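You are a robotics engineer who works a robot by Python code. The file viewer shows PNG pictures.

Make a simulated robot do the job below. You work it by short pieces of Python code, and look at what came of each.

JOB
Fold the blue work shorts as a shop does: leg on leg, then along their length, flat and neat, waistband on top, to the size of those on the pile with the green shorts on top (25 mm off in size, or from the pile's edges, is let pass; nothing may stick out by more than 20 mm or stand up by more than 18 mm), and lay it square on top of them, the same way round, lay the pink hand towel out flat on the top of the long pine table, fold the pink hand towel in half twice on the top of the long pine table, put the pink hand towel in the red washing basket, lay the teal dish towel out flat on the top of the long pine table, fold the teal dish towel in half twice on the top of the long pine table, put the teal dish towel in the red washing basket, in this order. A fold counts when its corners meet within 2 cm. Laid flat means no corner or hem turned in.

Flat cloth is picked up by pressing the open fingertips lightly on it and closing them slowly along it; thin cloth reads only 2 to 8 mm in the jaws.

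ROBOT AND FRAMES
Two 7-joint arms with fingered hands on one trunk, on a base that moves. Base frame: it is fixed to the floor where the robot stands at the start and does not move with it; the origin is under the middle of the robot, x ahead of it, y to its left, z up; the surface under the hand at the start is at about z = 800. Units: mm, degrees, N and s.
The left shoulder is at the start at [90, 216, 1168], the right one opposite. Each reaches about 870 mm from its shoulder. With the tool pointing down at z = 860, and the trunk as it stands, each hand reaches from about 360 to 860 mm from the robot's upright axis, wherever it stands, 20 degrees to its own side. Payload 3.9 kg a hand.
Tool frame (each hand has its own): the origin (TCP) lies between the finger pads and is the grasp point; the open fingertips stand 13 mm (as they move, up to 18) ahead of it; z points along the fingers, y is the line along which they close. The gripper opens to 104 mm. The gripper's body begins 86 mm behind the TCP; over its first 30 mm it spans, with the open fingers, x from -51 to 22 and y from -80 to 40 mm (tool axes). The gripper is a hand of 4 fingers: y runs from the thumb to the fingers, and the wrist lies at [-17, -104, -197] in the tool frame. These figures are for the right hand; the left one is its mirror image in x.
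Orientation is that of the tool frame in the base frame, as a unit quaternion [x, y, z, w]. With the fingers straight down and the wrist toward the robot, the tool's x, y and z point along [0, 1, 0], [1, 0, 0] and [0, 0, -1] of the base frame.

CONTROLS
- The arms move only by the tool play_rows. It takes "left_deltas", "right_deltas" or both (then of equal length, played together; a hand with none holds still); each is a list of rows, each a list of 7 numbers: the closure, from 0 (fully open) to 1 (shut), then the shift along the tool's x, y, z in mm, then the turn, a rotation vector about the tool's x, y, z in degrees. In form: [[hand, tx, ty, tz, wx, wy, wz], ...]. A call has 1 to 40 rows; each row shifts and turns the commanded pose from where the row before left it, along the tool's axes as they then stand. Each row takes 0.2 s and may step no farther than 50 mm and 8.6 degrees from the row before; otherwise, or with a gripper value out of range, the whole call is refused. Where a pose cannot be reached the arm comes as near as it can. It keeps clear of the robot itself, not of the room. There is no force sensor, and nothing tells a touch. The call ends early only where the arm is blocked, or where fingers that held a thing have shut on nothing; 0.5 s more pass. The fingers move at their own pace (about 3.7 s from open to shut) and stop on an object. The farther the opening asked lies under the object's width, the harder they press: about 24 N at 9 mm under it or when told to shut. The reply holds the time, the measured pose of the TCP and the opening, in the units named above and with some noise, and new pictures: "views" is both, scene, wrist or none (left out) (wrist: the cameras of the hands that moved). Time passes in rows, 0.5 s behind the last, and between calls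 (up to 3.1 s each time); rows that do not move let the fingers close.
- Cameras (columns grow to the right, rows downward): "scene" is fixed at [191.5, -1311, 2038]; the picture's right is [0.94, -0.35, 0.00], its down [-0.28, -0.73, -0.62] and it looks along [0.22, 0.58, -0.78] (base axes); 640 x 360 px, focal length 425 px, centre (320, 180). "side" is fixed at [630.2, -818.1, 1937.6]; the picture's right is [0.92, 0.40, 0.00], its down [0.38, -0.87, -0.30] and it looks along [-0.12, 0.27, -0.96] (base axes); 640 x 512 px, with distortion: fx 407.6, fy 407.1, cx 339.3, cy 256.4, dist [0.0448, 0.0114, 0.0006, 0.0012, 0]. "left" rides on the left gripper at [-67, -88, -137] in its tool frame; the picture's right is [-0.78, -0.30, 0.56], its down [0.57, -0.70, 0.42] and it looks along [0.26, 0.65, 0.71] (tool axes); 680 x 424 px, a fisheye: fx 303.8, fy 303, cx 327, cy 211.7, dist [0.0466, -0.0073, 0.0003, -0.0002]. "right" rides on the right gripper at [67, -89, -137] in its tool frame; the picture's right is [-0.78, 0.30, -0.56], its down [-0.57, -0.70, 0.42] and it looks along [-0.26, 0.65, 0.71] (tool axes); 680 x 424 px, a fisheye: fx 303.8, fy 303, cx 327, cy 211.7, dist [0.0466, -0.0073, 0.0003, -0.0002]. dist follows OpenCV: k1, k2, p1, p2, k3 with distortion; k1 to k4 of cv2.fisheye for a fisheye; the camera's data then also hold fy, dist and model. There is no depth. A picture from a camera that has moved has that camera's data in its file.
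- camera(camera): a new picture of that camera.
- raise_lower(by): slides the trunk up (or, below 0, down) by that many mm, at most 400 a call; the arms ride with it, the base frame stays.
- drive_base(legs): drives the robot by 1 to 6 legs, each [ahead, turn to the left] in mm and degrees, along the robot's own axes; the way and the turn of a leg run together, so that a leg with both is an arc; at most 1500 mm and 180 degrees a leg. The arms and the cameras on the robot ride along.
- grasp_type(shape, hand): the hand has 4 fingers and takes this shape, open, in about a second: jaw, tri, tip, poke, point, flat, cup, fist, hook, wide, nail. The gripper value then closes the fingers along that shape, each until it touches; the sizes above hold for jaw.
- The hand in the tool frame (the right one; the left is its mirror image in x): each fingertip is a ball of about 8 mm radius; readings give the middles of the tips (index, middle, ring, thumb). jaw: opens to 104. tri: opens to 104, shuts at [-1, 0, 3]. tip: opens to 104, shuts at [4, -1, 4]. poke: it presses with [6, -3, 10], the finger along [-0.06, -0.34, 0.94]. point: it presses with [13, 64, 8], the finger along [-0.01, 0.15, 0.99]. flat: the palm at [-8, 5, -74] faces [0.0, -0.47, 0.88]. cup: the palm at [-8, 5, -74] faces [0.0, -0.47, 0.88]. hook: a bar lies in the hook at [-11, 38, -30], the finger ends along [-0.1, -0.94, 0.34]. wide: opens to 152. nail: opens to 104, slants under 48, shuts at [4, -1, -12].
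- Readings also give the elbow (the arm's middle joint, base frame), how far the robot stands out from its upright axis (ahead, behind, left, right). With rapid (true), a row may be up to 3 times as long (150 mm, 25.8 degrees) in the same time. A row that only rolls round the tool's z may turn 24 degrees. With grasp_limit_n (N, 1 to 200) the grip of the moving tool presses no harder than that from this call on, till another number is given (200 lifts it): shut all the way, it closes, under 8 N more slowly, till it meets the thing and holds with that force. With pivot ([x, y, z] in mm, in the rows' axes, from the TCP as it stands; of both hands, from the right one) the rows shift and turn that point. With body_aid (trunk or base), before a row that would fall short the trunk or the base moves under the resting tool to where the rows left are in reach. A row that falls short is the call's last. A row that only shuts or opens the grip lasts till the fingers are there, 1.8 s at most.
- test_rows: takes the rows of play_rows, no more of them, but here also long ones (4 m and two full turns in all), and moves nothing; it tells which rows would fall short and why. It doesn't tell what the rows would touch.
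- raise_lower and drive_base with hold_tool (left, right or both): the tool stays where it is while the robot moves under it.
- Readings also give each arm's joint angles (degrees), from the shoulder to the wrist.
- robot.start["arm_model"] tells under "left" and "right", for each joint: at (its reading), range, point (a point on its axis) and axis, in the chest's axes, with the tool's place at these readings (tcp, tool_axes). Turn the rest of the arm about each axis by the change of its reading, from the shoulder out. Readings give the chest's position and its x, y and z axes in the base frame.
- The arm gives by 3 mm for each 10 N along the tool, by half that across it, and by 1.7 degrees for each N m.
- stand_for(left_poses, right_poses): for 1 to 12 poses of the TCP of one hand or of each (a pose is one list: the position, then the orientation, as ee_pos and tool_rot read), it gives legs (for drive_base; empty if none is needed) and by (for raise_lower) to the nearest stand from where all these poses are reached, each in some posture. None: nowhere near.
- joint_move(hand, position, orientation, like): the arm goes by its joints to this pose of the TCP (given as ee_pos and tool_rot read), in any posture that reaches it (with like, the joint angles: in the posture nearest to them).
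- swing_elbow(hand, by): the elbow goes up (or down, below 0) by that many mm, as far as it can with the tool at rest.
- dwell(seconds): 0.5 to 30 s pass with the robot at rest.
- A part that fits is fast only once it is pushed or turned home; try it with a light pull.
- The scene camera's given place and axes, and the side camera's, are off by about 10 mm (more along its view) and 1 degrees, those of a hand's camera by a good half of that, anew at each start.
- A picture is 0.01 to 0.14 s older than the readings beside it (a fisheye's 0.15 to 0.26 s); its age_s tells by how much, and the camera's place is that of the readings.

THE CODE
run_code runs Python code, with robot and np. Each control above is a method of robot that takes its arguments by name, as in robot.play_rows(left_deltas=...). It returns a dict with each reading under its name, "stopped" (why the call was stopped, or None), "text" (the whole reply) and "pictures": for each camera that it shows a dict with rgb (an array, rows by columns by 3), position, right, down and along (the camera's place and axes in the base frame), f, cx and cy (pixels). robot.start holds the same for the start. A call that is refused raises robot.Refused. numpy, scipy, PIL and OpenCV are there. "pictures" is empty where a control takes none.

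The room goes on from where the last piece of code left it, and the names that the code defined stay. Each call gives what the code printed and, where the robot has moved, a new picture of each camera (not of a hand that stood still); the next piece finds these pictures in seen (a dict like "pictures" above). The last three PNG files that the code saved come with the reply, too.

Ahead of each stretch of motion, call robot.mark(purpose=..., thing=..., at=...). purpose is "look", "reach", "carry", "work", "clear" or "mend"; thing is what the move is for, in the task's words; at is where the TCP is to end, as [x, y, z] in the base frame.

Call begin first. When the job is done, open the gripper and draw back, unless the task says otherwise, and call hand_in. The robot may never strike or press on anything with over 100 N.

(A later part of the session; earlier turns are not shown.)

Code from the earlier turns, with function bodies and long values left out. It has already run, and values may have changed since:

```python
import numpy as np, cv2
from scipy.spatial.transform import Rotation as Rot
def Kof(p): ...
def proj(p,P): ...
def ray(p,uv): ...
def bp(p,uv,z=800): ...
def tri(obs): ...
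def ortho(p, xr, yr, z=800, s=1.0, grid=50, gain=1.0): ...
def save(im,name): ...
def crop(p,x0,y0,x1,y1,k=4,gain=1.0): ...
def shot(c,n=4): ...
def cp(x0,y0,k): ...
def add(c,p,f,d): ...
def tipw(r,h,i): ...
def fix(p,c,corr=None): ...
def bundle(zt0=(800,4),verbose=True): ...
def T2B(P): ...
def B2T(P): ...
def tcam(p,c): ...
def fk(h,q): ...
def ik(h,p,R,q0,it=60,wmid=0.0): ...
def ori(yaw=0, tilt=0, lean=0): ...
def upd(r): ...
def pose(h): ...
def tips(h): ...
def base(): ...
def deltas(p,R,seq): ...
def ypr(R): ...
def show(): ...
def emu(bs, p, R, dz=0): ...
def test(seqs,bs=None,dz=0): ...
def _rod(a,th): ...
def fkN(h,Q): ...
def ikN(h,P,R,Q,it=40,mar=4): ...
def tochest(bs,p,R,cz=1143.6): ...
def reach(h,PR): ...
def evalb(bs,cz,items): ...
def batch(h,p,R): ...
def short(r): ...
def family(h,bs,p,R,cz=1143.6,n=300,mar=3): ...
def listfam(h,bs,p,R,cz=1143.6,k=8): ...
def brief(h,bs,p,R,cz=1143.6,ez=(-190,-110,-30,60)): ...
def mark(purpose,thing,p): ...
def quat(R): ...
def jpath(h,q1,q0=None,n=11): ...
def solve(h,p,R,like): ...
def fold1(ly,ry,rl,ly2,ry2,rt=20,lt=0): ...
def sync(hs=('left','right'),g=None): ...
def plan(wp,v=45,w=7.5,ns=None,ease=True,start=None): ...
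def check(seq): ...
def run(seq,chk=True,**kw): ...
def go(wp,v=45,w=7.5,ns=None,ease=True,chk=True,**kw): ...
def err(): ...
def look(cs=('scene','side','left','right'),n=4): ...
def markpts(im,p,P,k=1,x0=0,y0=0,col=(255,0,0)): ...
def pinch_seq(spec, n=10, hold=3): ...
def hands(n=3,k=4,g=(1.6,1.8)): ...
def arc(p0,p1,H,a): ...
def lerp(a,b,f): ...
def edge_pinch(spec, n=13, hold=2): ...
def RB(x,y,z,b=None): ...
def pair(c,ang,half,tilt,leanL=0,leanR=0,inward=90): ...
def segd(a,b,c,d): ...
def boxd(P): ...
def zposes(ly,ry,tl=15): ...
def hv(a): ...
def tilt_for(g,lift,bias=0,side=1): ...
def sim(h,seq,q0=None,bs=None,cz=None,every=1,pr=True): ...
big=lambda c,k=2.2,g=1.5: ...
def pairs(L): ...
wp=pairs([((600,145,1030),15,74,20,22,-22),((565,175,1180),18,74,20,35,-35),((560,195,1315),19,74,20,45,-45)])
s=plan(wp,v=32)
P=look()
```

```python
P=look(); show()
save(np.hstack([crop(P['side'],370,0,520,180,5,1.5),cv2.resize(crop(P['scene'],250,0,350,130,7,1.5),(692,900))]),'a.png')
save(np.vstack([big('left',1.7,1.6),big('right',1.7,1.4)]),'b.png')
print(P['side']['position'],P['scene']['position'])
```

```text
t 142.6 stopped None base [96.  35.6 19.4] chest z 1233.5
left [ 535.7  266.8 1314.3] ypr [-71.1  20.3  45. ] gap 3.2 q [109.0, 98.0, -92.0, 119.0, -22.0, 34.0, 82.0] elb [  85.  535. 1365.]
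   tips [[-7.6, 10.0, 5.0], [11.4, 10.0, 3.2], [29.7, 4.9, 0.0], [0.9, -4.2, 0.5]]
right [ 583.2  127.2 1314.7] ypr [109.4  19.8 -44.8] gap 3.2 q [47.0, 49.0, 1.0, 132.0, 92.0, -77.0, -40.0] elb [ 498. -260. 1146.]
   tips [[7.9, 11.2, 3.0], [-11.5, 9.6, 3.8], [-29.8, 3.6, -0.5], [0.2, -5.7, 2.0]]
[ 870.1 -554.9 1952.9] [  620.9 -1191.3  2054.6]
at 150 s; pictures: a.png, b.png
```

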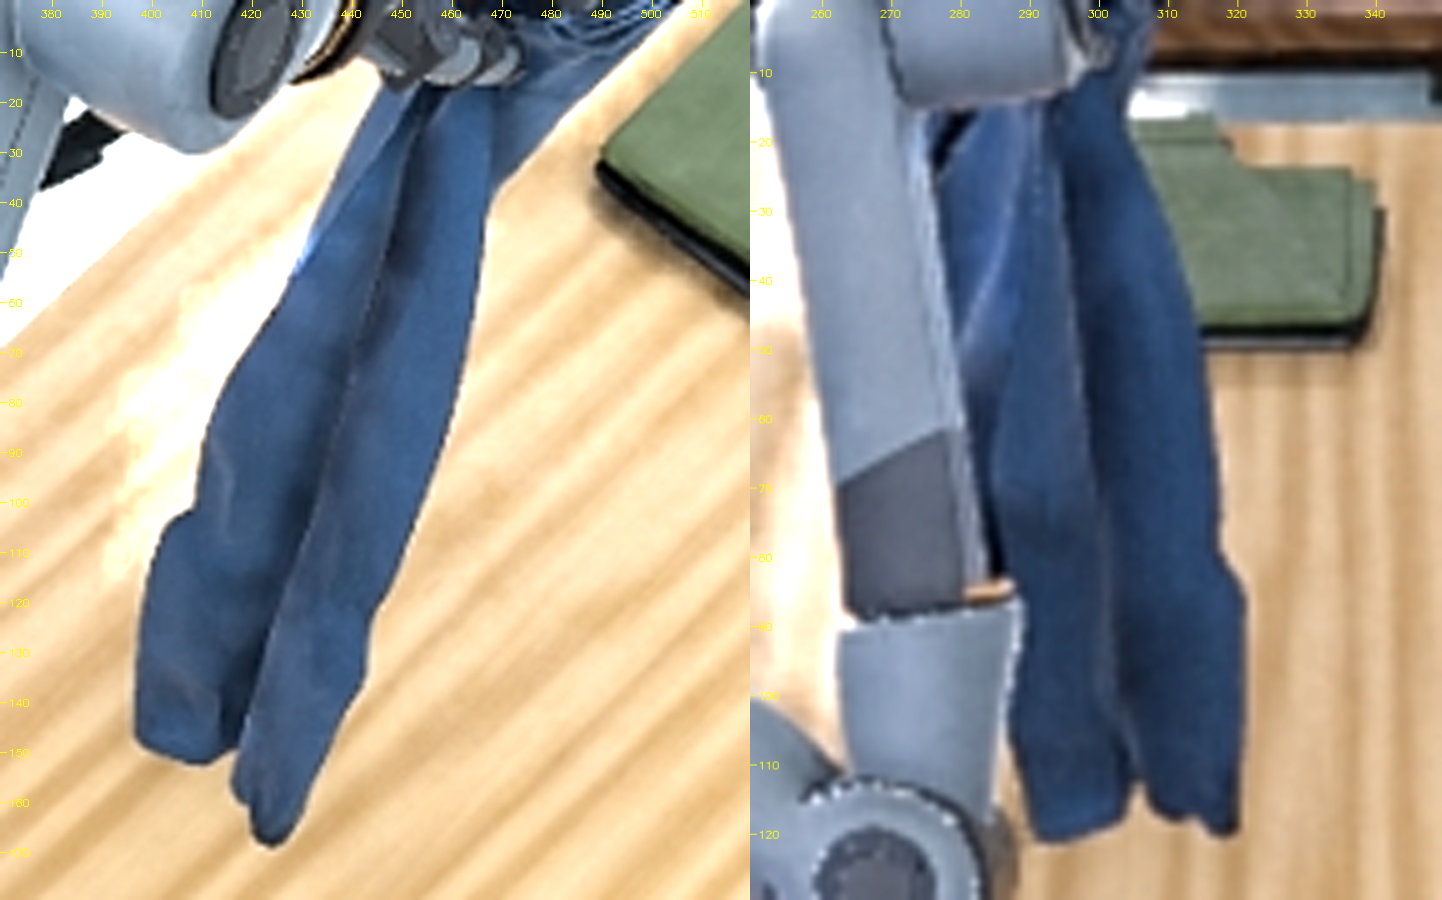

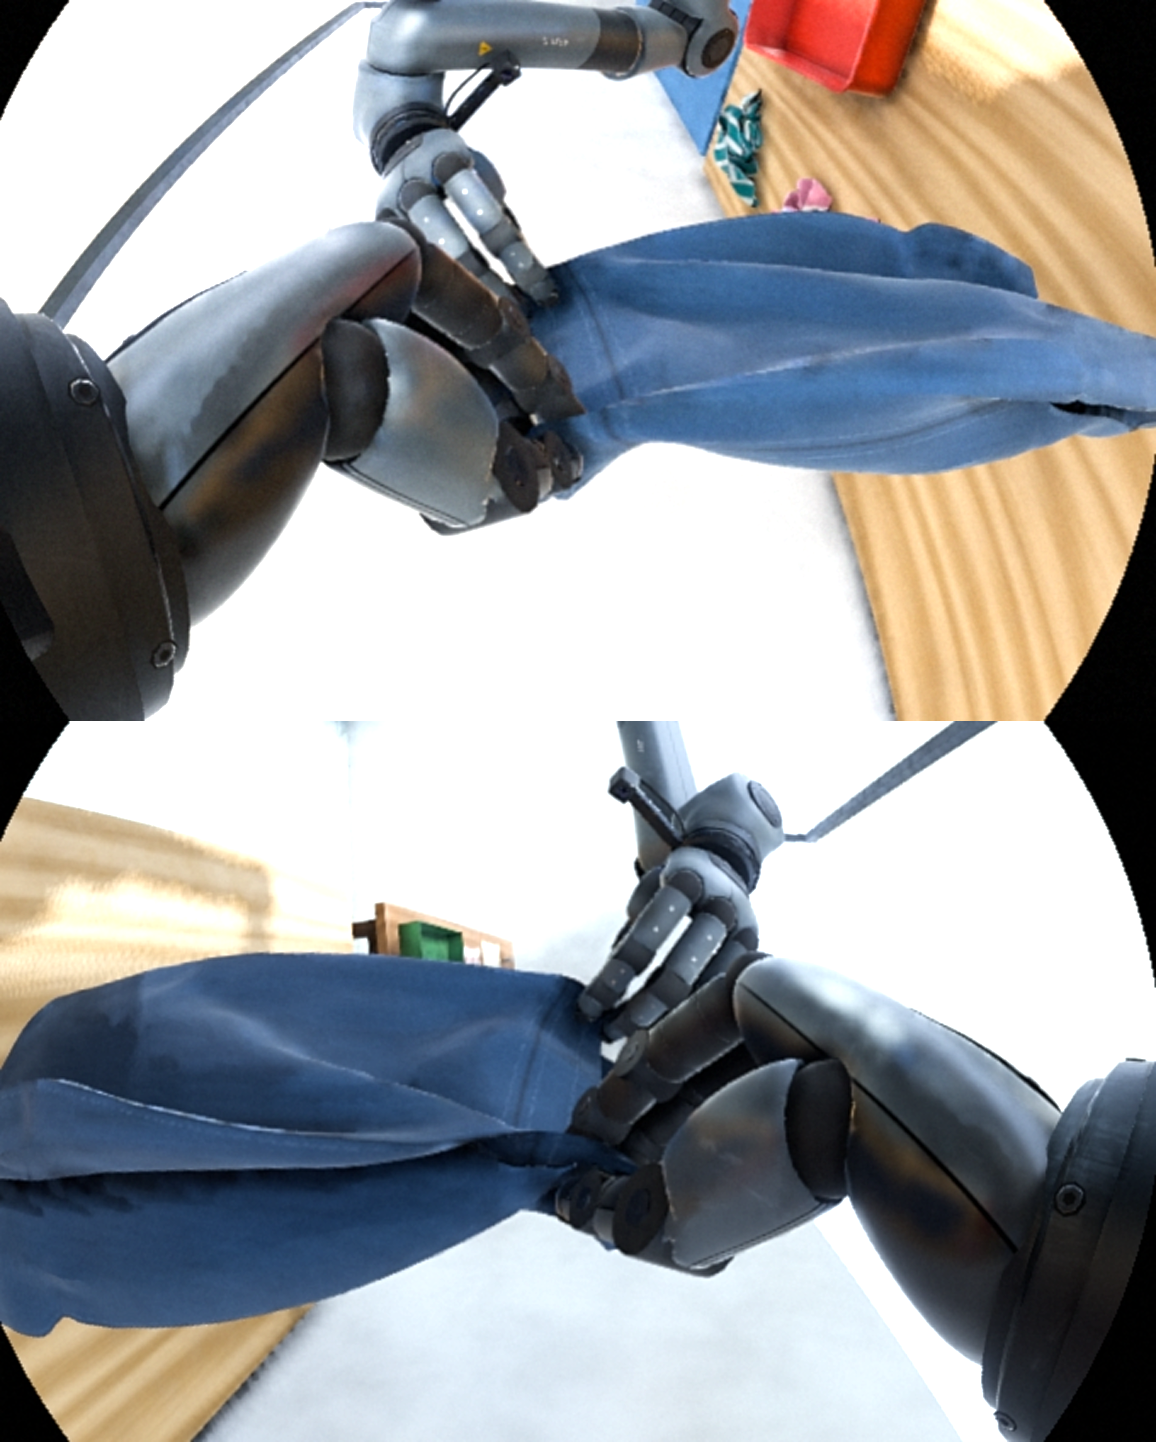

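```python
L=lambda a,b:(a/1.7,b/1.7)
print('far notch',tri([(P['side'],(443.5,135)),(P['scene'],(321,86))]))
print('far hem corner',tri([(P['side'],(425,168.5)),(P['scene'],(319.5,120))]))
print('near notch',tri([(P['side'],(404,103)),(P['left'],L(915,226))]), tri([(P['side'],(404,103)),(P['right'],L(45,1080-721))]))
print('near hem corner',tri([(P['side'],(397,149)),(P['scene'],(290.5,120))]),tri([(P['side'],(397,149)),(P['left'],L(1030,267))]))
print('valley hem',tri([(P['side'],(415,149)),(P['scene'],(305,114))]))
for z in (1000,1025,1050): print('crotch',bp(P['left'],L(1052,405),z))
```

```text
far notch (array([ 656.5,   81.1, 1021.8]), [0.042283616354889524, 0.04228361635496564])
far hem corner (array([650.8,  63.8, 863.3]), [0.3227896050198277, 0.32278960501991466])
near notch (array([ 523.2,   79.1, 1033.4]), [1.3005534650287953, 1.3005534650289683]) (array([ 522.3,  101. , 1026.6]), [15.7946349523255, 15.79463495232546])
near hem corner (array([539.5,  63.3, 860.8]), [7.204749141846013, 7.20474914184592]) (array([538.5,  69. , 840.9]), [2.2223302432275127, 2.222330243227443])
valley hem (array([591.9,  84.2, 879.1]), [0.7398863089068379, 0.7398863089068232])
crotch [[ 531.9  241.3 1000. ]]
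crotch [[ 521.  250. 1025.]]
crotch [[ 510.   258.7 1050. ]]
at 150 s; pictures: none, as the robot has not moved
```

```python
def pair2(x,y,z,alpha,tilt,lean,half=74,dang=0,b=None):
    b=base() if b is None else b; ang=b[2]+dang; c=RB(x,y,z,b)
    a,bb=pair(c,ang,half,tilt,lean,-lean)
    Q=Rot.from_rotvec(hv(ang)*np.radians(alpha)).as_matrix()   # alpha>0: left hand up
    return (c+Q@(a[0]-c),Q@a[1],1),(c+Q@(bb[0]-c),Q@bb[1],1)
def pairs2(L,**k):
    W=[pair2(*a,**k) for a in L]; return {'left':[w[0] for w in W],'right':[w[1] for w in W]}
wp=pairs2([(640,-50,1315,8,42,72),(600,-35,1240,6,40,72),(480,0,1110,2,35,70),(360,20,990,0,30,60),(480,20,990,0,30,35),(680,20,850,0,25,10)])
print(wp['left'][0][0],wp['right'][0][0])
s=plan(wp,v=40)
for h in s: sim(h,s[h],every=3)
print(check(s))
```

```text
[ 692.   270.1 1325.3] [ 740.6  131.9 1304.7]
0 [ 557.  265. 1317.] e 0.0 [108, 95, -92, 116, -21, 33, 79] el [ 106.  538. 1368.] wr [ 414.  394. 1431.] box 321.0
3 [ 666.  268. 1324.] e 0.0 [97, 75, -84, 95, -8, 38, 48] el [ 204.  529. 1346.] wr [ 526.  418. 1413.] box 419.0
6 [ 686.  271. 1313.] e 0.0 [87, 70, -77, 89, -4, 43, 28] el [ 226.  530. 1313.] wr [ 554.  438. 1380.] box 449.0
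9 [ 618.  271. 1208.] e 0.0 [65, 82, -69, 113, 1, 31, 13] el [ 153.  558. 1269.] wr [ 478.  433. 1270.] box 383.0
12 [ 538.  266. 1127.] e 0.0 [36, 91, -56, 132, 12, 23, -11] el [  76.  562. 1246.] wr [ 390.  423. 1185.] box 311.0
15 [ 444.  252. 1030.] e 0.0 [-11, 87, -32, 140, 2, 21, -19] el [  -8.  542. 1201.] wr [ 293.  403. 1096.] box 237.0
18 [417. 248. 990.] e 0.0 [-15, 86, -33, 139, -5, 20, -7] el [ -20.  536. 1194.] wr [ 275.  398. 1073.] box 224.0
21 [529. 288. 989.] e 0.0 [39, 82, -69, 115, -9, 29, 33] el [ 109.  561. 1207.] wr [ 418.  448. 1098.] box 348.0
24 [618. 319. 946.] e 0.0 [56, 64, -82, 85, -10, 41, 48] el [ 207.  539. 1186.] wr [ 529.  482. 1069.] box 453.0
27 [697. 347. 862.] e 0.0 [62, 32, -94, 31, -2, 65, 51] el [ 315.  436. 1126.] wr [628. 512. 996.] box 554.0
28 [706. 350. 850.] e 1.1 [67, 22, -139, 18, 44, 73, 46] el [ 337.  397. 1120.] wr [640. 515. 985.] box 566.0
0 [ 605.  126. 1315.] e 0.0 [46, 48, 2, 129, 92, -76, -45] el [ 498. -256. 1138.] wr [ 572.  -65. 1426.] box 323.0
3 [ 714.  130. 1312.] e 0.0 [45, 38, 6, 107, 100, -72, -83] el [ 498. -219. 1109.] wr [ 698.  -85. 1368.] box 441.0
6 [ 735.  132. 1292.] e 0.0 [42, 31, 11, 99, 108, -75, -106] el [ 488. -194. 1081.] wr [ 740.  -91. 1305.] box 482.0
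9 [ 667.  132. 1196.] e 0.0 [22, 28, 8, 119, 103, -70, -106] el [ 413. -227. 1013.] wr [ 662.  -90. 1222.] box 405.0
12 [ 587.  126. 1121.] e 0.0 [3, 27, 3, 136, 95, -65, -107] el [ 322. -261.  978.] wr [ 571.  -92. 1162.] box 316.0
15 [ 493.  112. 1028.] e 17.5 [-2, 83, -17, 140, 160, -21, -157] el [ 353. -414. 1189.] wr [ 490. -111. 1081.] box 241.0
18 [466. 109. 990.] e 24.6 [4, 85, -28, 140, 160, -19, -151] el [ 366. -409. 1199.] wr [ 478. -109. 1060.] box 229.0
21 [578. 148. 989.] e 0.0 [57, 80, -70, 123, 156, -20, -115] el [ 466. -339. 1243.] wr [ 592.  -47. 1098.] box 332.0
24 [668. 180. 946.] e 0.0 [64, 62, -74, 93, 153, -35, -105] el [ 514. -264. 1212.] wr [ 699.   -3. 1070.] box 441.0
27 [746. 207. 862.] e 0.0 [65, 32, -70, 42, 149, -59, -106] el [ 527. -126. 1152.] wr [796.  36. 996.] box 545.0
28 [755. 211. 850.] e 0.1 [67, 19, -61, 18, 141, -69, -110] el [ 514.  -62. 1147.] wr [808.  41. 985.] box 558.0
{'left hand would fall short': 'row 29 (row 29: the arm is stretched; short by 7.0 mm and 1.0 degrees; the last pose is in reach with the trunk moved by -50.0 mm; with body_aid the robot looks for a place from which the rows are in reach)', 'right hand would fall short': 'row 17, 18, 29 (row 17: joint 4, 5 at its end (1 is at the shoulder); short by 26.0 mm and 2.0 degrees; another posture of the arm reaches the last pose; with body_aid the robot looks for a place from which the rows are in reach)'}
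at 150 s; pictures: scene, side
```

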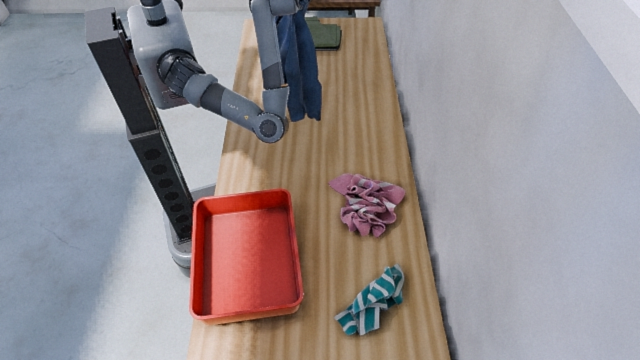

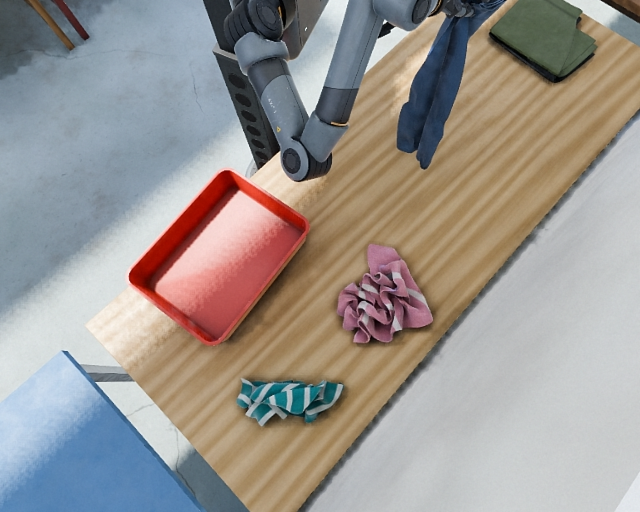

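```python
wp=pairs2([(690,-40,1320,9,42,72)])
mark('work','blue work shorts',wp['right'][0][0])
s=plan(wp,v=22,w=4); print(len(s['left']),check(s))
run(s); err()
```

```text
12 None
left cmd [ 735.9  296.  1331.6] g 1.00 err [-0.4  1.2 -0.9] rot [ 0.1 -0.2 -0.2] gap 3.2 
    tipsT [[733.8, 286.3, 1322.8], [738.8, 286.3, 1341.2], [744.1, 291.5, 1359.0], [737.7, 300.9, 1331.0]] 
    tool [[-7.6, 10.0, 5.0], [11.4, 10.0, 3.2], [29.7, 4.9, 0.0], [0.9, -4.2, 0.5]]
right cmd [ 784.4  158.1 1308.4] g 1.00 err [-1.   2.4 -0. ] rot [-0.2  0.2  0. ] gap 3.5 
    tipsT [[772.7, 168.5, 1304.2], [781.0, 167.8, 1321.8], [790.5, 160.7, 1337.6], [789.0, 159.8, 1306.1]] 
    tool [[7.9, 11.2, 3.0], [-11.5, 9.6, 3.8], [-29.8, 3.6, -0.5], [0.2, -5.7, 2.0]]
at 154 s; pictures: scene, right, left, side
```

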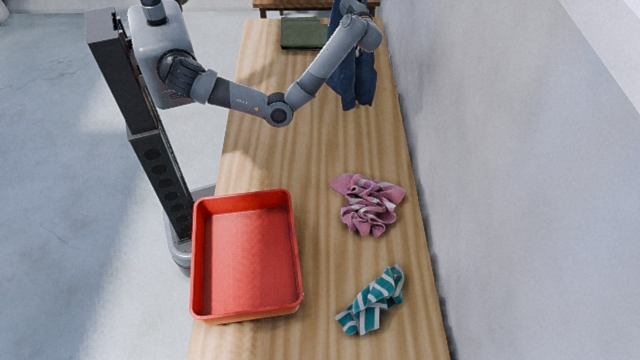

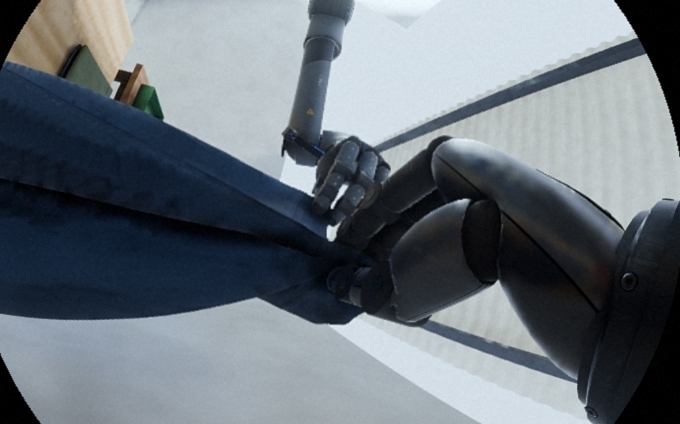

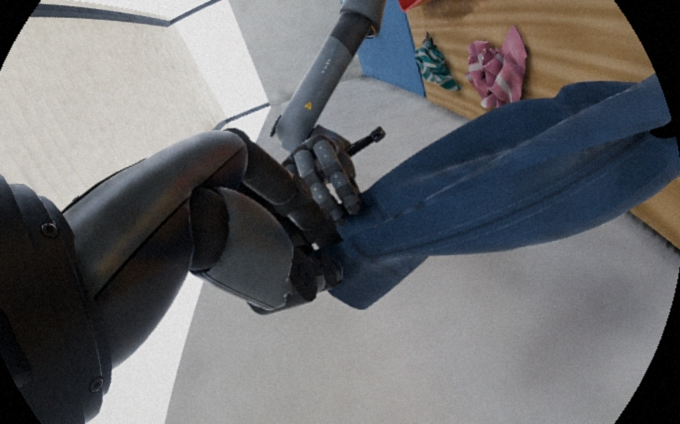

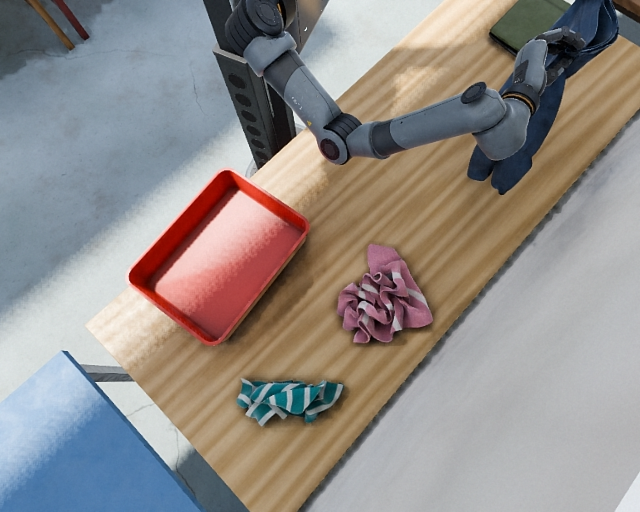

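```python
P=look(); show()
save(np.hstack([crop(P['side'],420,20,600,240,4,1.5),cv2.resize(crop(P['scene'],290,0,400,140,6,1.5),(691,880))]),'a.png')
save(np.vstack([big('left',1.7,1.6),big('right',1.7,1.4)]),'b.png')
```

```text
t 153.4 stopped None base [96.  35.6 19.4] chest z 1233.4
left [ 735.5  297.2 1330.7] ypr [-95.8  15.2  69.7] gap 3.2 q [93.0, 60.0, -82.0, 69.0, -3.0, 54.0, 29.0] elb [ 269.  499. 1322.]
   tips [[-7.6, 10.0, 5.0], [11.4, 10.0, 3.2], [29.7, 4.9, 0.0], [0.9, -4.2, 0.5]]
right [ 783.5  160.5 1308.4] ypr [ 84.3  68.8 -69.8] gap 3.5 q [54.0, 29.0, 9.0, 82.0, 108.0, -76.0, -113.0] elb [ 513. -161. 1123.]
   tips [[7.9, 11.2, 3.0], [-11.5, 9.6, 3.8], [-29.8, 3.6, -0.5], [0.2, -5.7, 2.0]]
at 158 s; pictures: a.png, b.png
```

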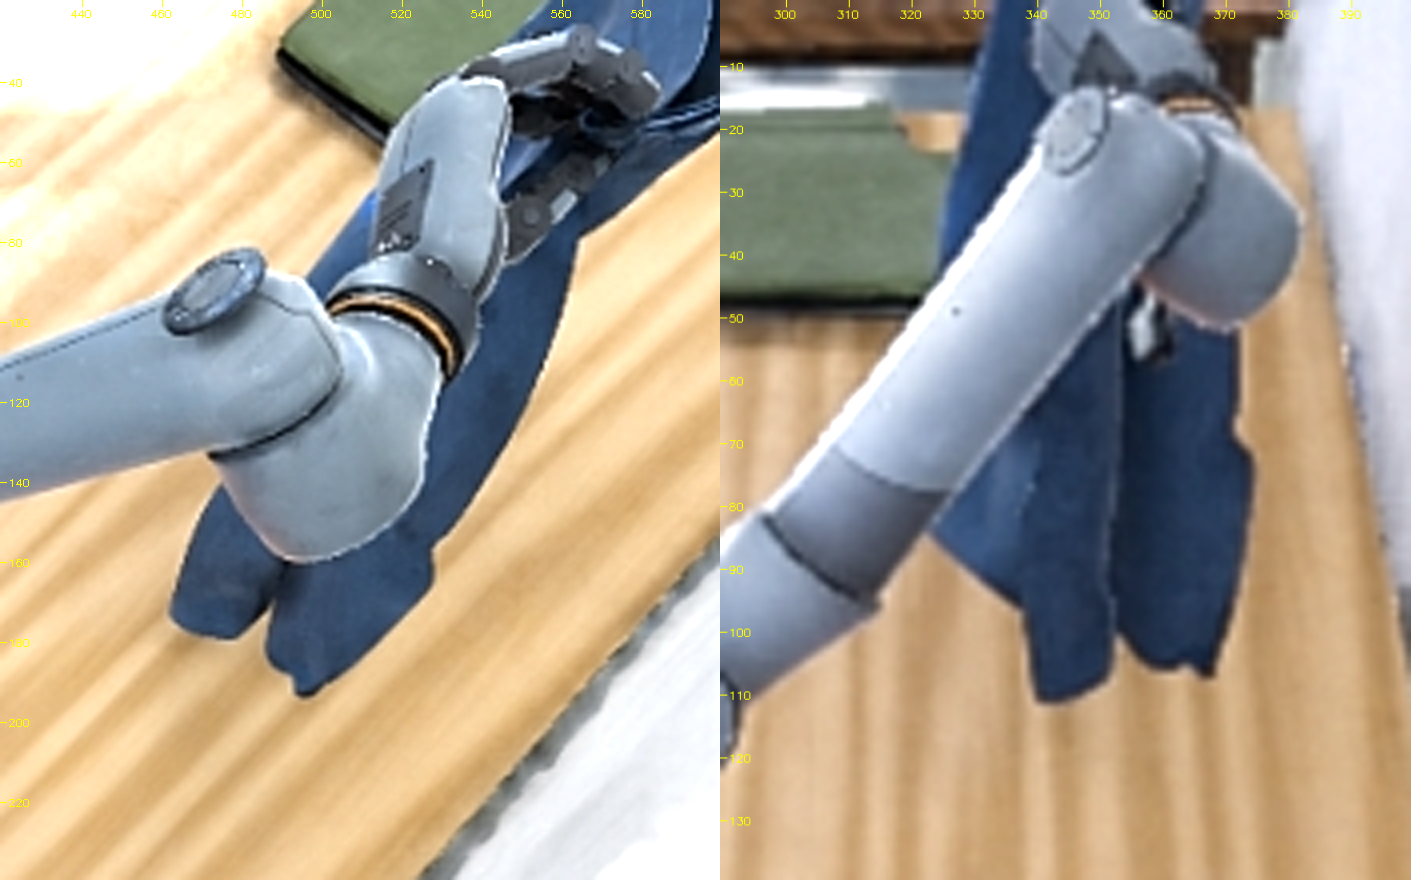

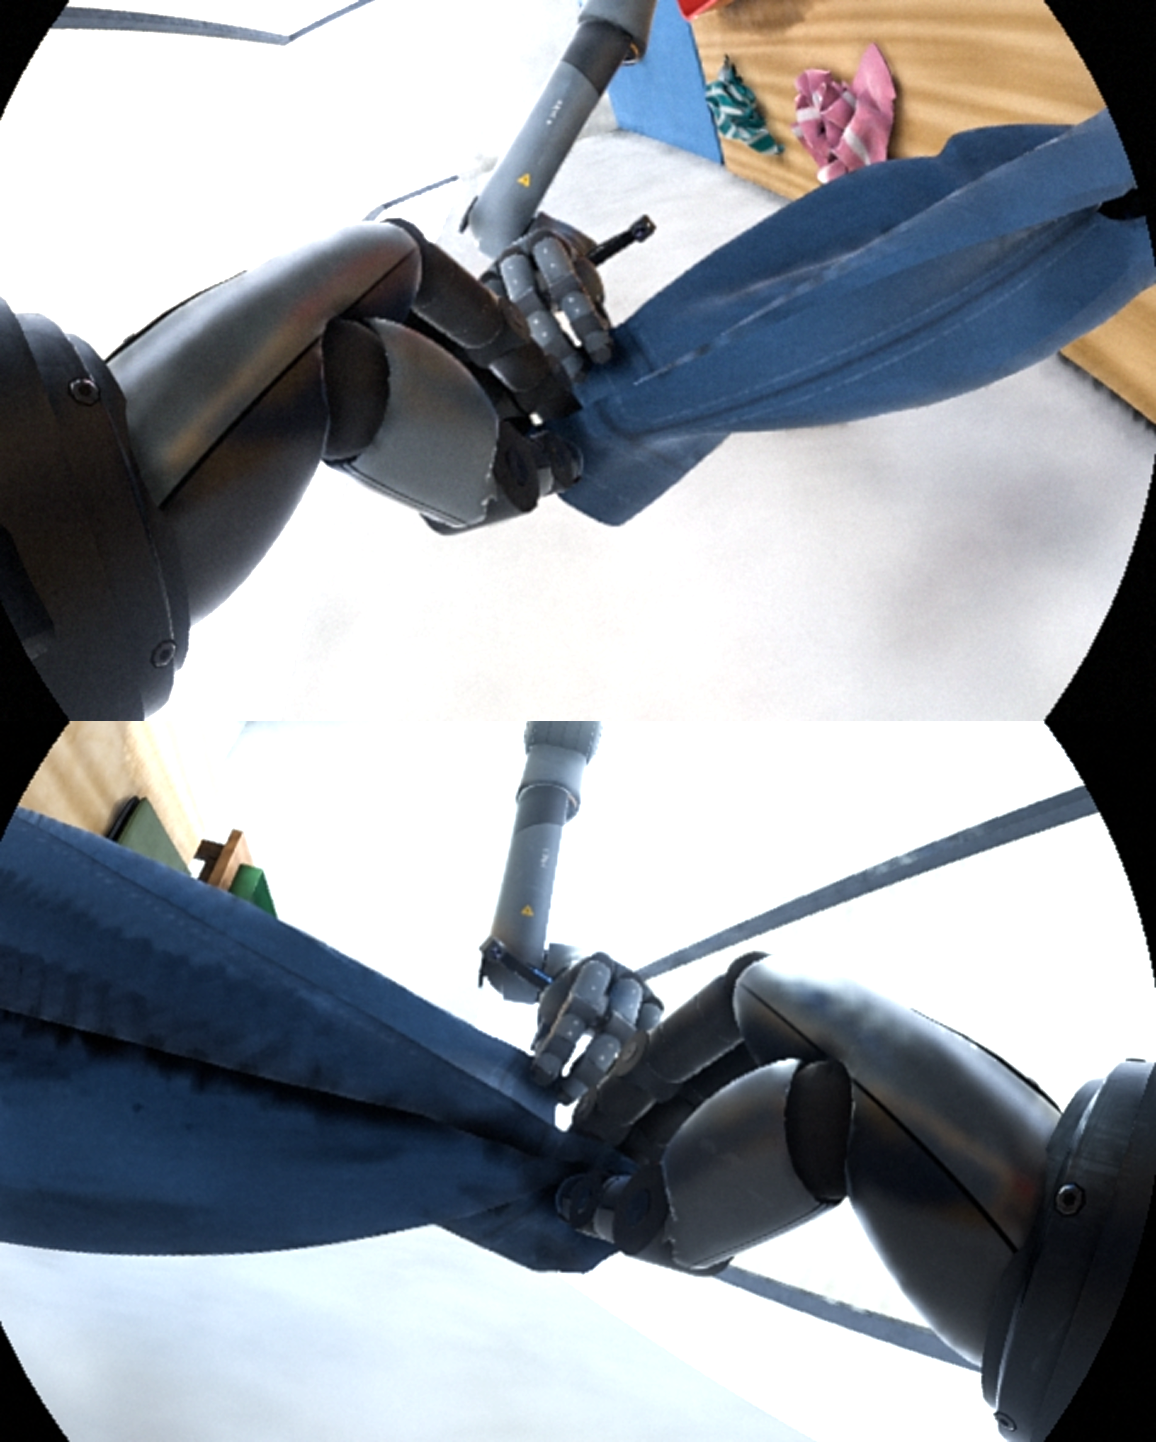

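```python
def rel(p):
    B=pose('right')[0]; a=base()[2]; d=np.asarray(p)-B; return np.round([d@hv(a),d@hv(a+90),p[2]])
for nm,obs in [('far notch',[(P['side'],(527.5,164)),(P['scene'],(374.3,73))]),('far hem',[(P['side'],(495,193)),(P['scene'],(368,107))]),
  ('near hem',[(P['side'],(462,173)),(P['scene'],(340,111))]),('valley',[(P['side'],(487,172)),(P['scene'],(352.5,103))])]:
    q,e=tri(obs); print(nm,q.round(),rel(q),np.round(e,1))
for z in (860,880,900): print('inner hem?',z,rel(bp(P['scene'],(323,85),z)[0]))
for z in (1030,1060): print('crotch',z,rel(bp(P['left'],L(1098,207),z)[0]))
print(rel(pose('left')[0]))
save(crop(P['side'],540,0,640,100,8,2.0),'a.png')
```

```text
far notch [ 866.  158. 1019.] [  77.  -29. 1019.] [0.4 0.4]
far hem [852. 137. 864.] [ 57. -45. 864.] [1.3 1.3]
near hem [738. 139. 841.] [-50.  -5. 841.] [0.1 0.1]
valley [793. 193. 838.] [ 20.  27. 838.] [1.9 1.9]
inner hem? 860 [-64. 157. 860.]
inner hem? 880 [-73. 133. 880.]
inner hem? 900 [-82. 110. 900.]
crotch 1030 [ -11.  130. 1030.]
crotch 1060 [ -16.  149. 1060.]
[   0.  145. 1331.]
at 158 s; pictures: a.png
```

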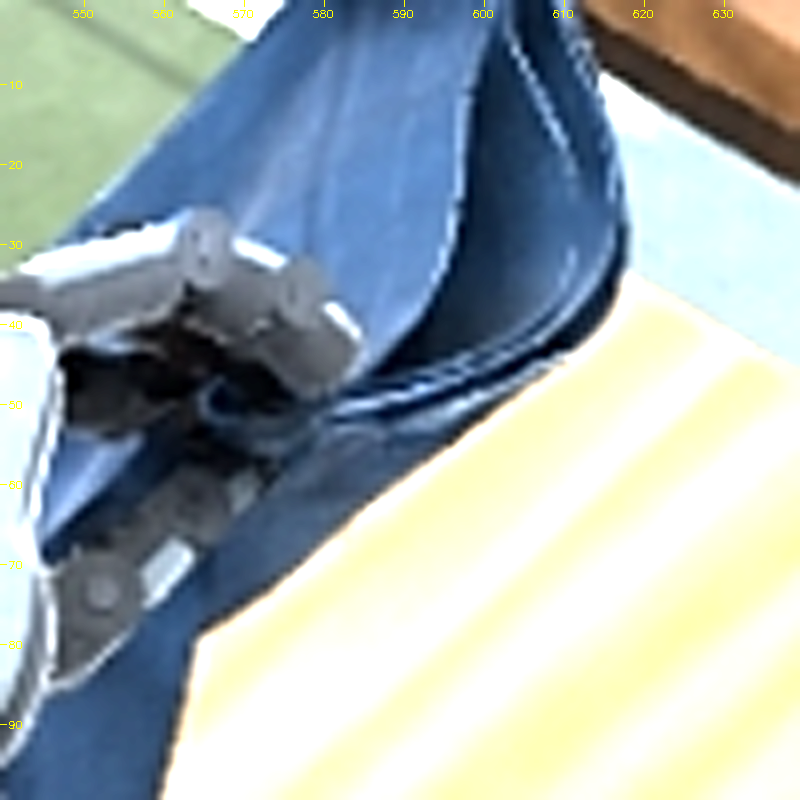

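```python
wp=pairs2([(685,-30,1283,9,42,72),(640,70,1245,7,38,68),(530,110,1170,3,34,64)],half=76.5)
wp2=pairs2([(410,120,1050,0,28,58)],half=76)
s=plan({h:wp[h]+wp2[h] for h in wp},v=30)
for h in s: sim(h,s[h],every=3)
print(check(s))
```

```text
0 [ 734.  298. 1320.] e 0.0 [92, 61, -81, 71, -3, 53, 28] el [ 268.  505. 1317.] wr [ 604.  465. 1392.] box 507.0
3 [ 700.  344. 1275.] e 0.0 [84, 71, -80, 80, -2, 52, 24] el [ 224.  534. 1300.] wr [ 567.  507. 1348.] box 498.0
6 [ 635.  386. 1245.] e 0.0 [75, 85, -77, 94, 1, 50, 20] el [ 149.  555. 1298.] wr [ 496.  544. 1318.] box 472.0
9 [ 561.  387. 1195.] e 0.0 [63, 100, -75, 113, 9, 46, 9] el [  71.  554. 1307.] wr [ 417.  542. 1267.] box 421.0
12 [ 495.  384. 1139.] e 0.0 [55, 112, -79, 127, 18, 44, -6] el [  18.  536. 1330.] wr [ 347.  534. 1213.] box 377.0
15 [ 437.  365. 1075.] e 0.0 [49, 119, -88, 138, 24, 42, -22] el [  -7.  520. 1345.] wr [ 286.  510. 1154.] box 331.0
17 [ 418.  357. 1050.] e 0.0 [67, 119, -112, 140, 20, 40, -24] el [ -18.  519. 1333.] wr [ 265.  499. 1130.] box 315.0
0 [ 783.  159. 1297.] e 0.0 [51, 29, 9, 83, 108, -76, -113] el [ 511. -163. 1113.] wr [ 791.  -64. 1303.] box 531.0
3 [ 751.  199. 1253.] e 0.0 [45, 25, 4, 93, 103, -70, -110] el [ 490. -160. 1077.] wr [ 753.  -24. 1267.] box 494.0
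6 [ 686.  243. 1227.] e 0.0 [38, 24, -6, 109, 91, -60, -97] el [ 466. -166. 1047.] wr [ 680.   21. 1256.] box 424.0
9 [ 612.  243. 1185.] e 0.0 [27, 25, -13, 126, 79, -56, -86] el [ 426. -195. 1014.] wr [ 599.   25. 1229.] box 345.0
12 [ 546.  240. 1134.] e 0.0 [16, 26, -22, 138, 64, -54, -77] el [ 378. -219.  987.] wr [ 526.   25. 1194.] box 273.0
15 [ 488.  222. 1074.] e 128.3 [-15, -19, -23, 140, 30, -102, -114] el [167. -64. 965.] wr [ 473.   -1. 1122.] box 217.0
17 [ 468.  213. 1050.] e 132.7 [-21, -19, -25, 140, 30, -103, -116] el [141. -70. 971.] wr [ 460.   -3. 1099.] box 203.0
None
at 158 s; pictures: scene, side
```

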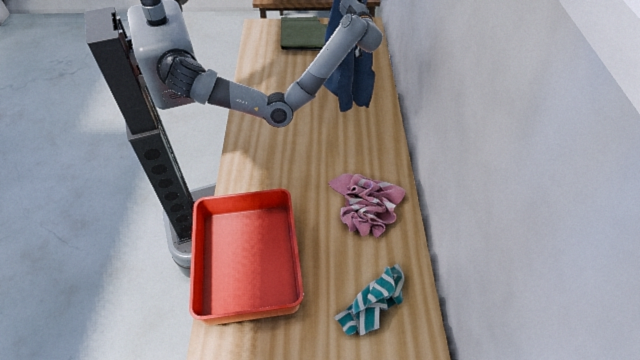

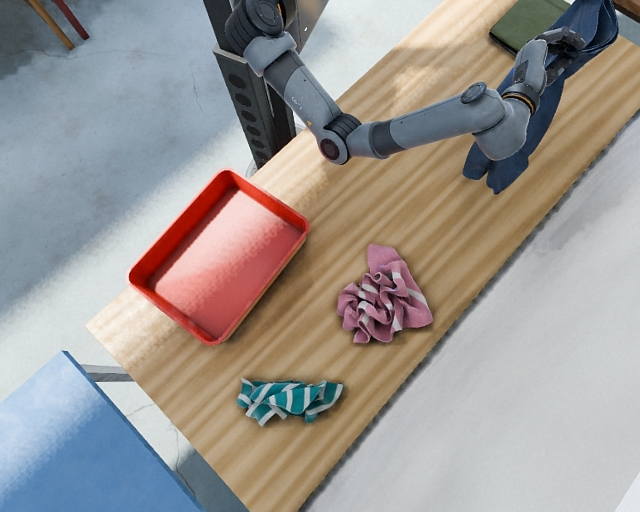

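```python
wp=pairs2([(688,-20,1283,9,42,72),(645,85,1245,7,38,68)],half=76.5)
mark('work','blue work shorts',wp['right'][-1][0])
go(wp,v=22); err()
P=look()
save(np.hstack([crop(P['side'],420,0,620,220,4,1.5),cv2.resize(crop(P['scene'],280,0,390,140,6,1.5),(691,880))]),'a.png')
```

```text
left cmd [ 650.9  401.6 1254.3] g 1.00 err [-0.3  1.3 -0.1] rot [-0.1 -0.3  0. ] gap 3.2 
    tipsT [[649.3, 391.7, 1246.7], [655.2, 392.6, 1264.8], [661.1, 398.7, 1282.1], [652.6, 406.8, 1254.3]] 
    tool [[-7.6, 10.0, 5.0], [11.4, 10.0, 3.2], [29.7, 4.9, 0.0], [0.9, -4.2, 0.5]]
right cmd [ 701.4  258.4 1235.7] g 1.00 err [-0.6  1.3  0.6] rot [-0.3  0.2 -0.1] gap 3.5 
    tipsT [[690.3, 267.9, 1232.0], [699.5, 268.2, 1249.2], [709.4, 261.8, 1265.0], [706.3, 256.2, 1234.1]] 
    tool [[7.9, 11.2, 3.0], [-11.5, 9.6, 3.8], [-29.8, 3.6, -0.5], [0.0, -6.9, 0.0]]
at 161 s; pictures: scene, right, left, side, a.png
```

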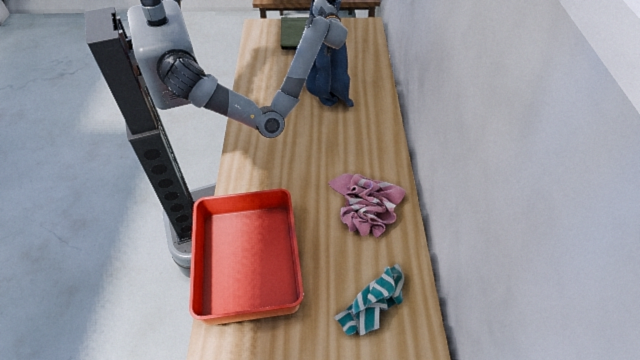

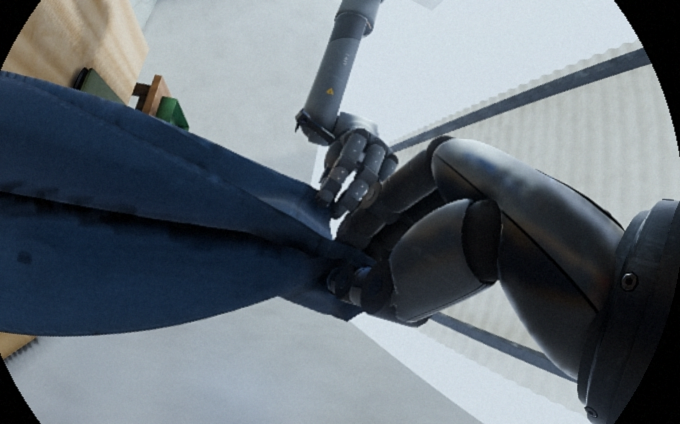

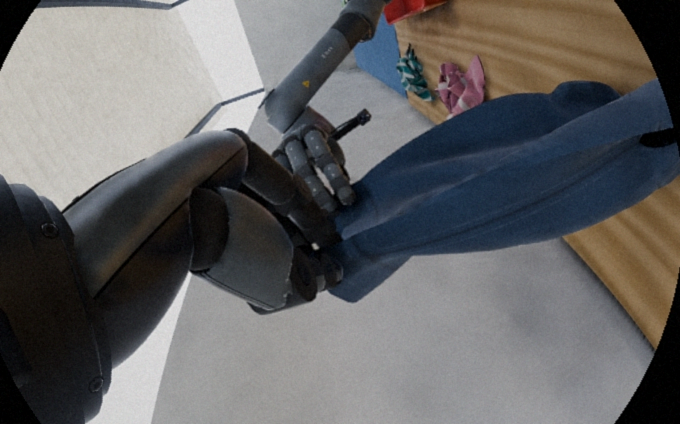

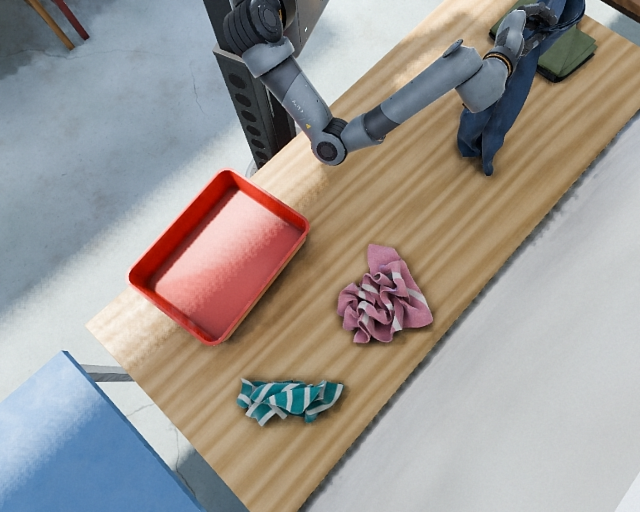

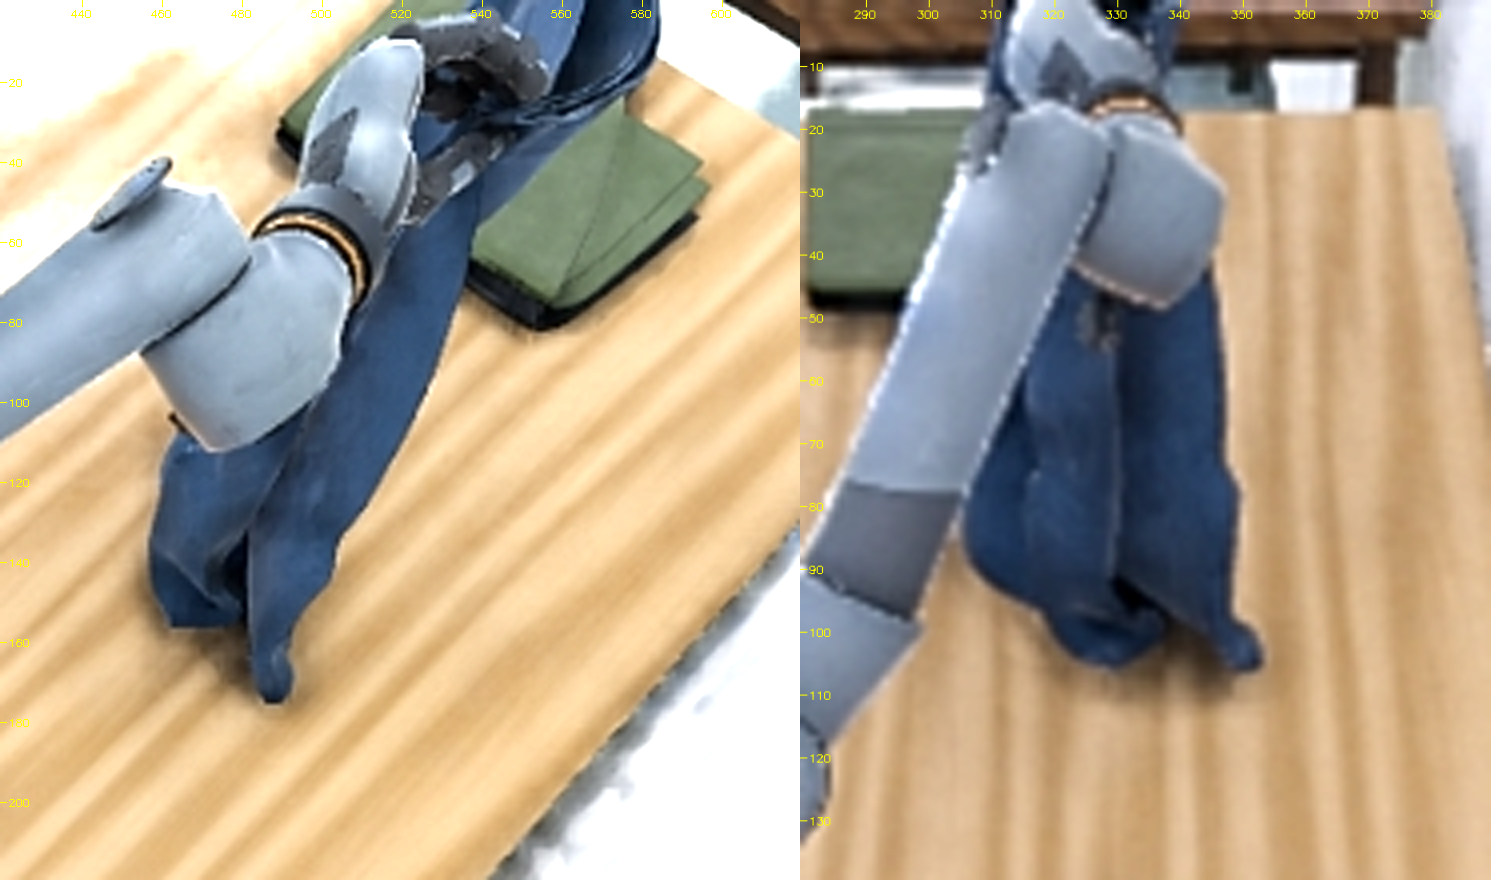

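```python
wp=pairs2([(520,150,1205,4,34,62)],half=76.5)
mark('work','blue work shorts',wp['right'][-1][0])
go(wp,v=22); err()
P=look()
save(np.hstack([crop(P['side'],400,0,600,220,4,1.5),cv2.resize(crop(P['scene'],260,0,370,140,6,1.5),(691,880))]),'a.png')
```

```text
left cmd [ 511.3  421.8 1210.3] g 1.00 err [-0.3  1.4 -0.3] rot [-0.2 -0.2 -0.1] gap 3.2 
    tipsT [[510.0, 411.5, 1203.2], [517.3, 413.9, 1220.7], [524.0, 421.4, 1237.1], [512.7, 427.2, 1209.7]] 
    tool [[-7.6, 10.0, 5.0], [11.4, 10.0, 3.2], [29.7, 4.9, 0.0], [0.9, -4.2, 0.5]]
right cmd [ 562.   277.8 1199.7] g 1.00 err [-0.8  0.7  1.2] rot [-0.2 -0.1 -0.3] gap 3.5 
    tipsT [[550.8, 286.8, 1196.4], [561.3, 288.4, 1212.8], [572.0, 283.2, 1228.5], [566.3, 274.4, 1198.7]] 
    tool [[7.9, 11.2, 3.0], [-11.5, 9.6, 3.8], [-29.8, 3.6, -0.5], [0.0, -6.9, 0.0]]
at 164 s; pictures: scene, right, left, side, a.png
```

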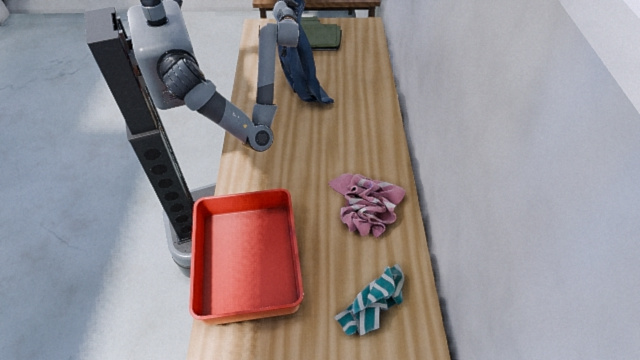

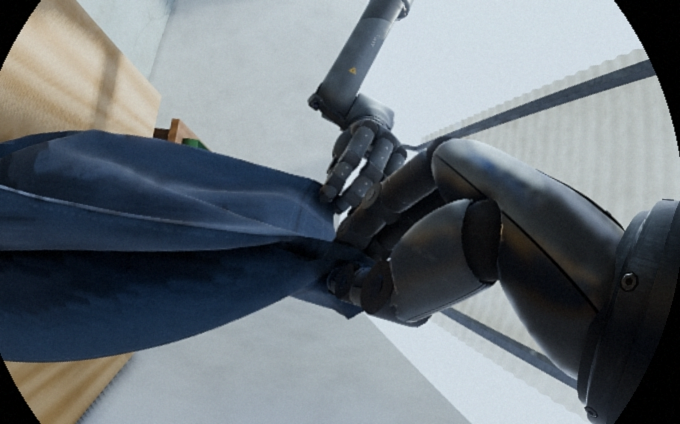

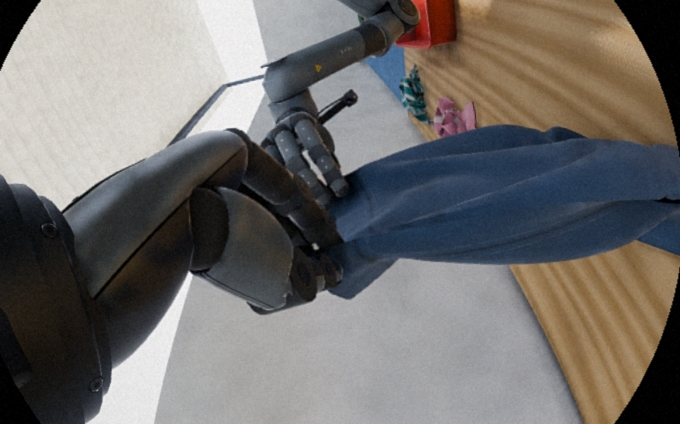

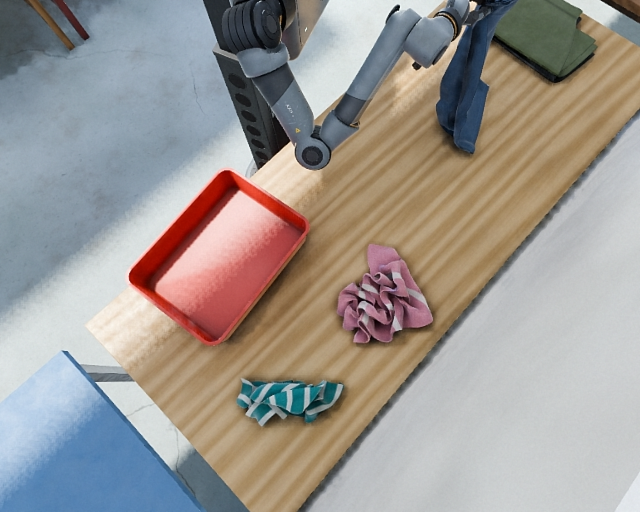

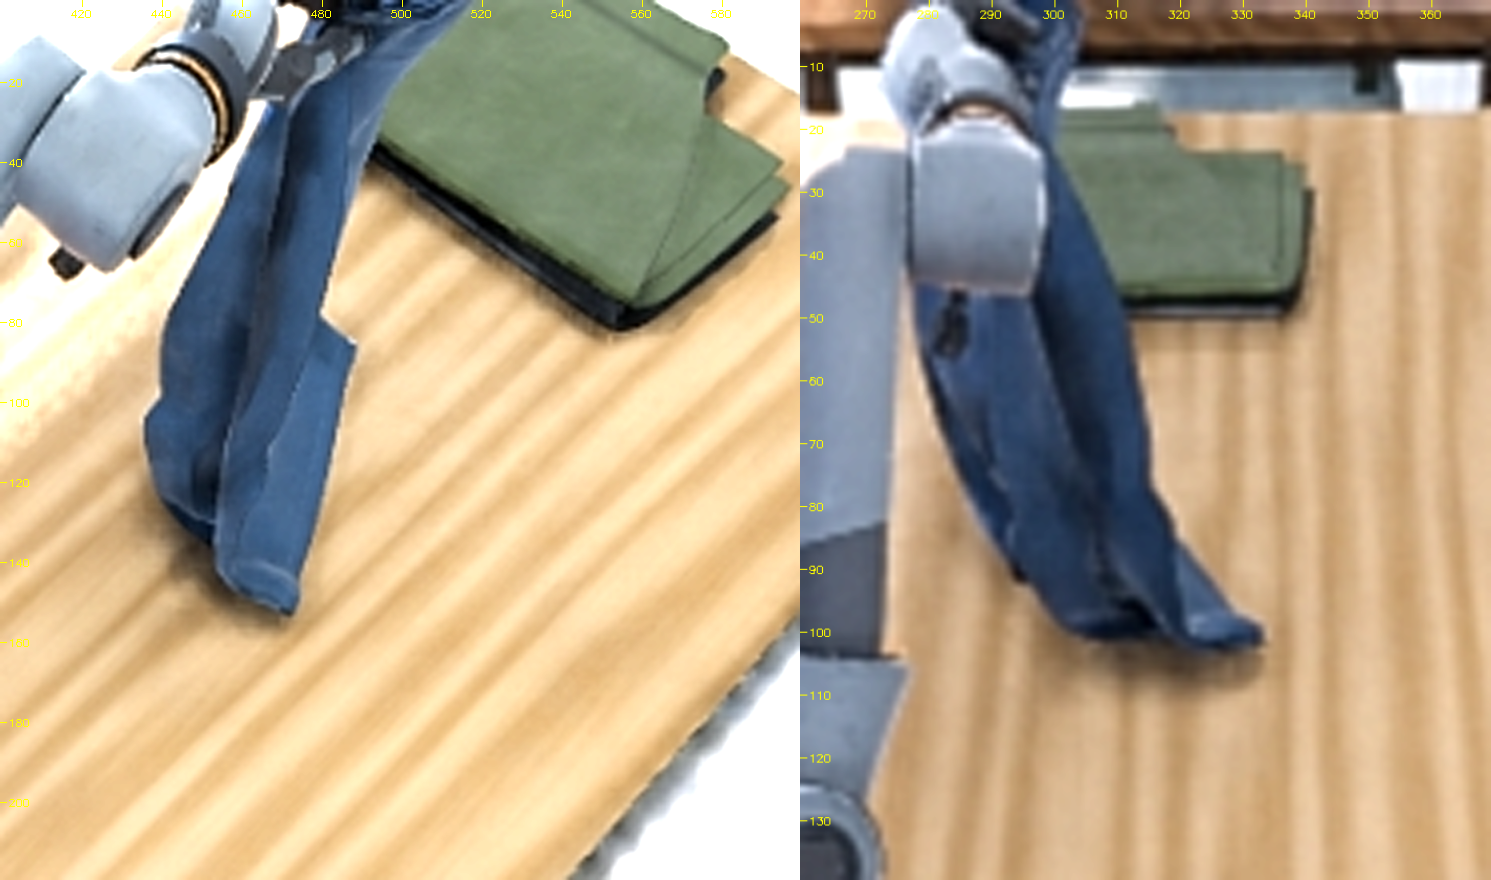

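```python
save(np.hstack([ortho(P['side'],(480,850),(100,600),803,2,50,1.5),ortho(P['scene'],(480,850),(100,600),803,2,50,1.5)]),'a.png')
save(np.vstack([big('left',1.7,1.6),big('right',1.7,1.4)]),'b.png')
```

```text
at 164 s; pictures: a.png, b.png
```

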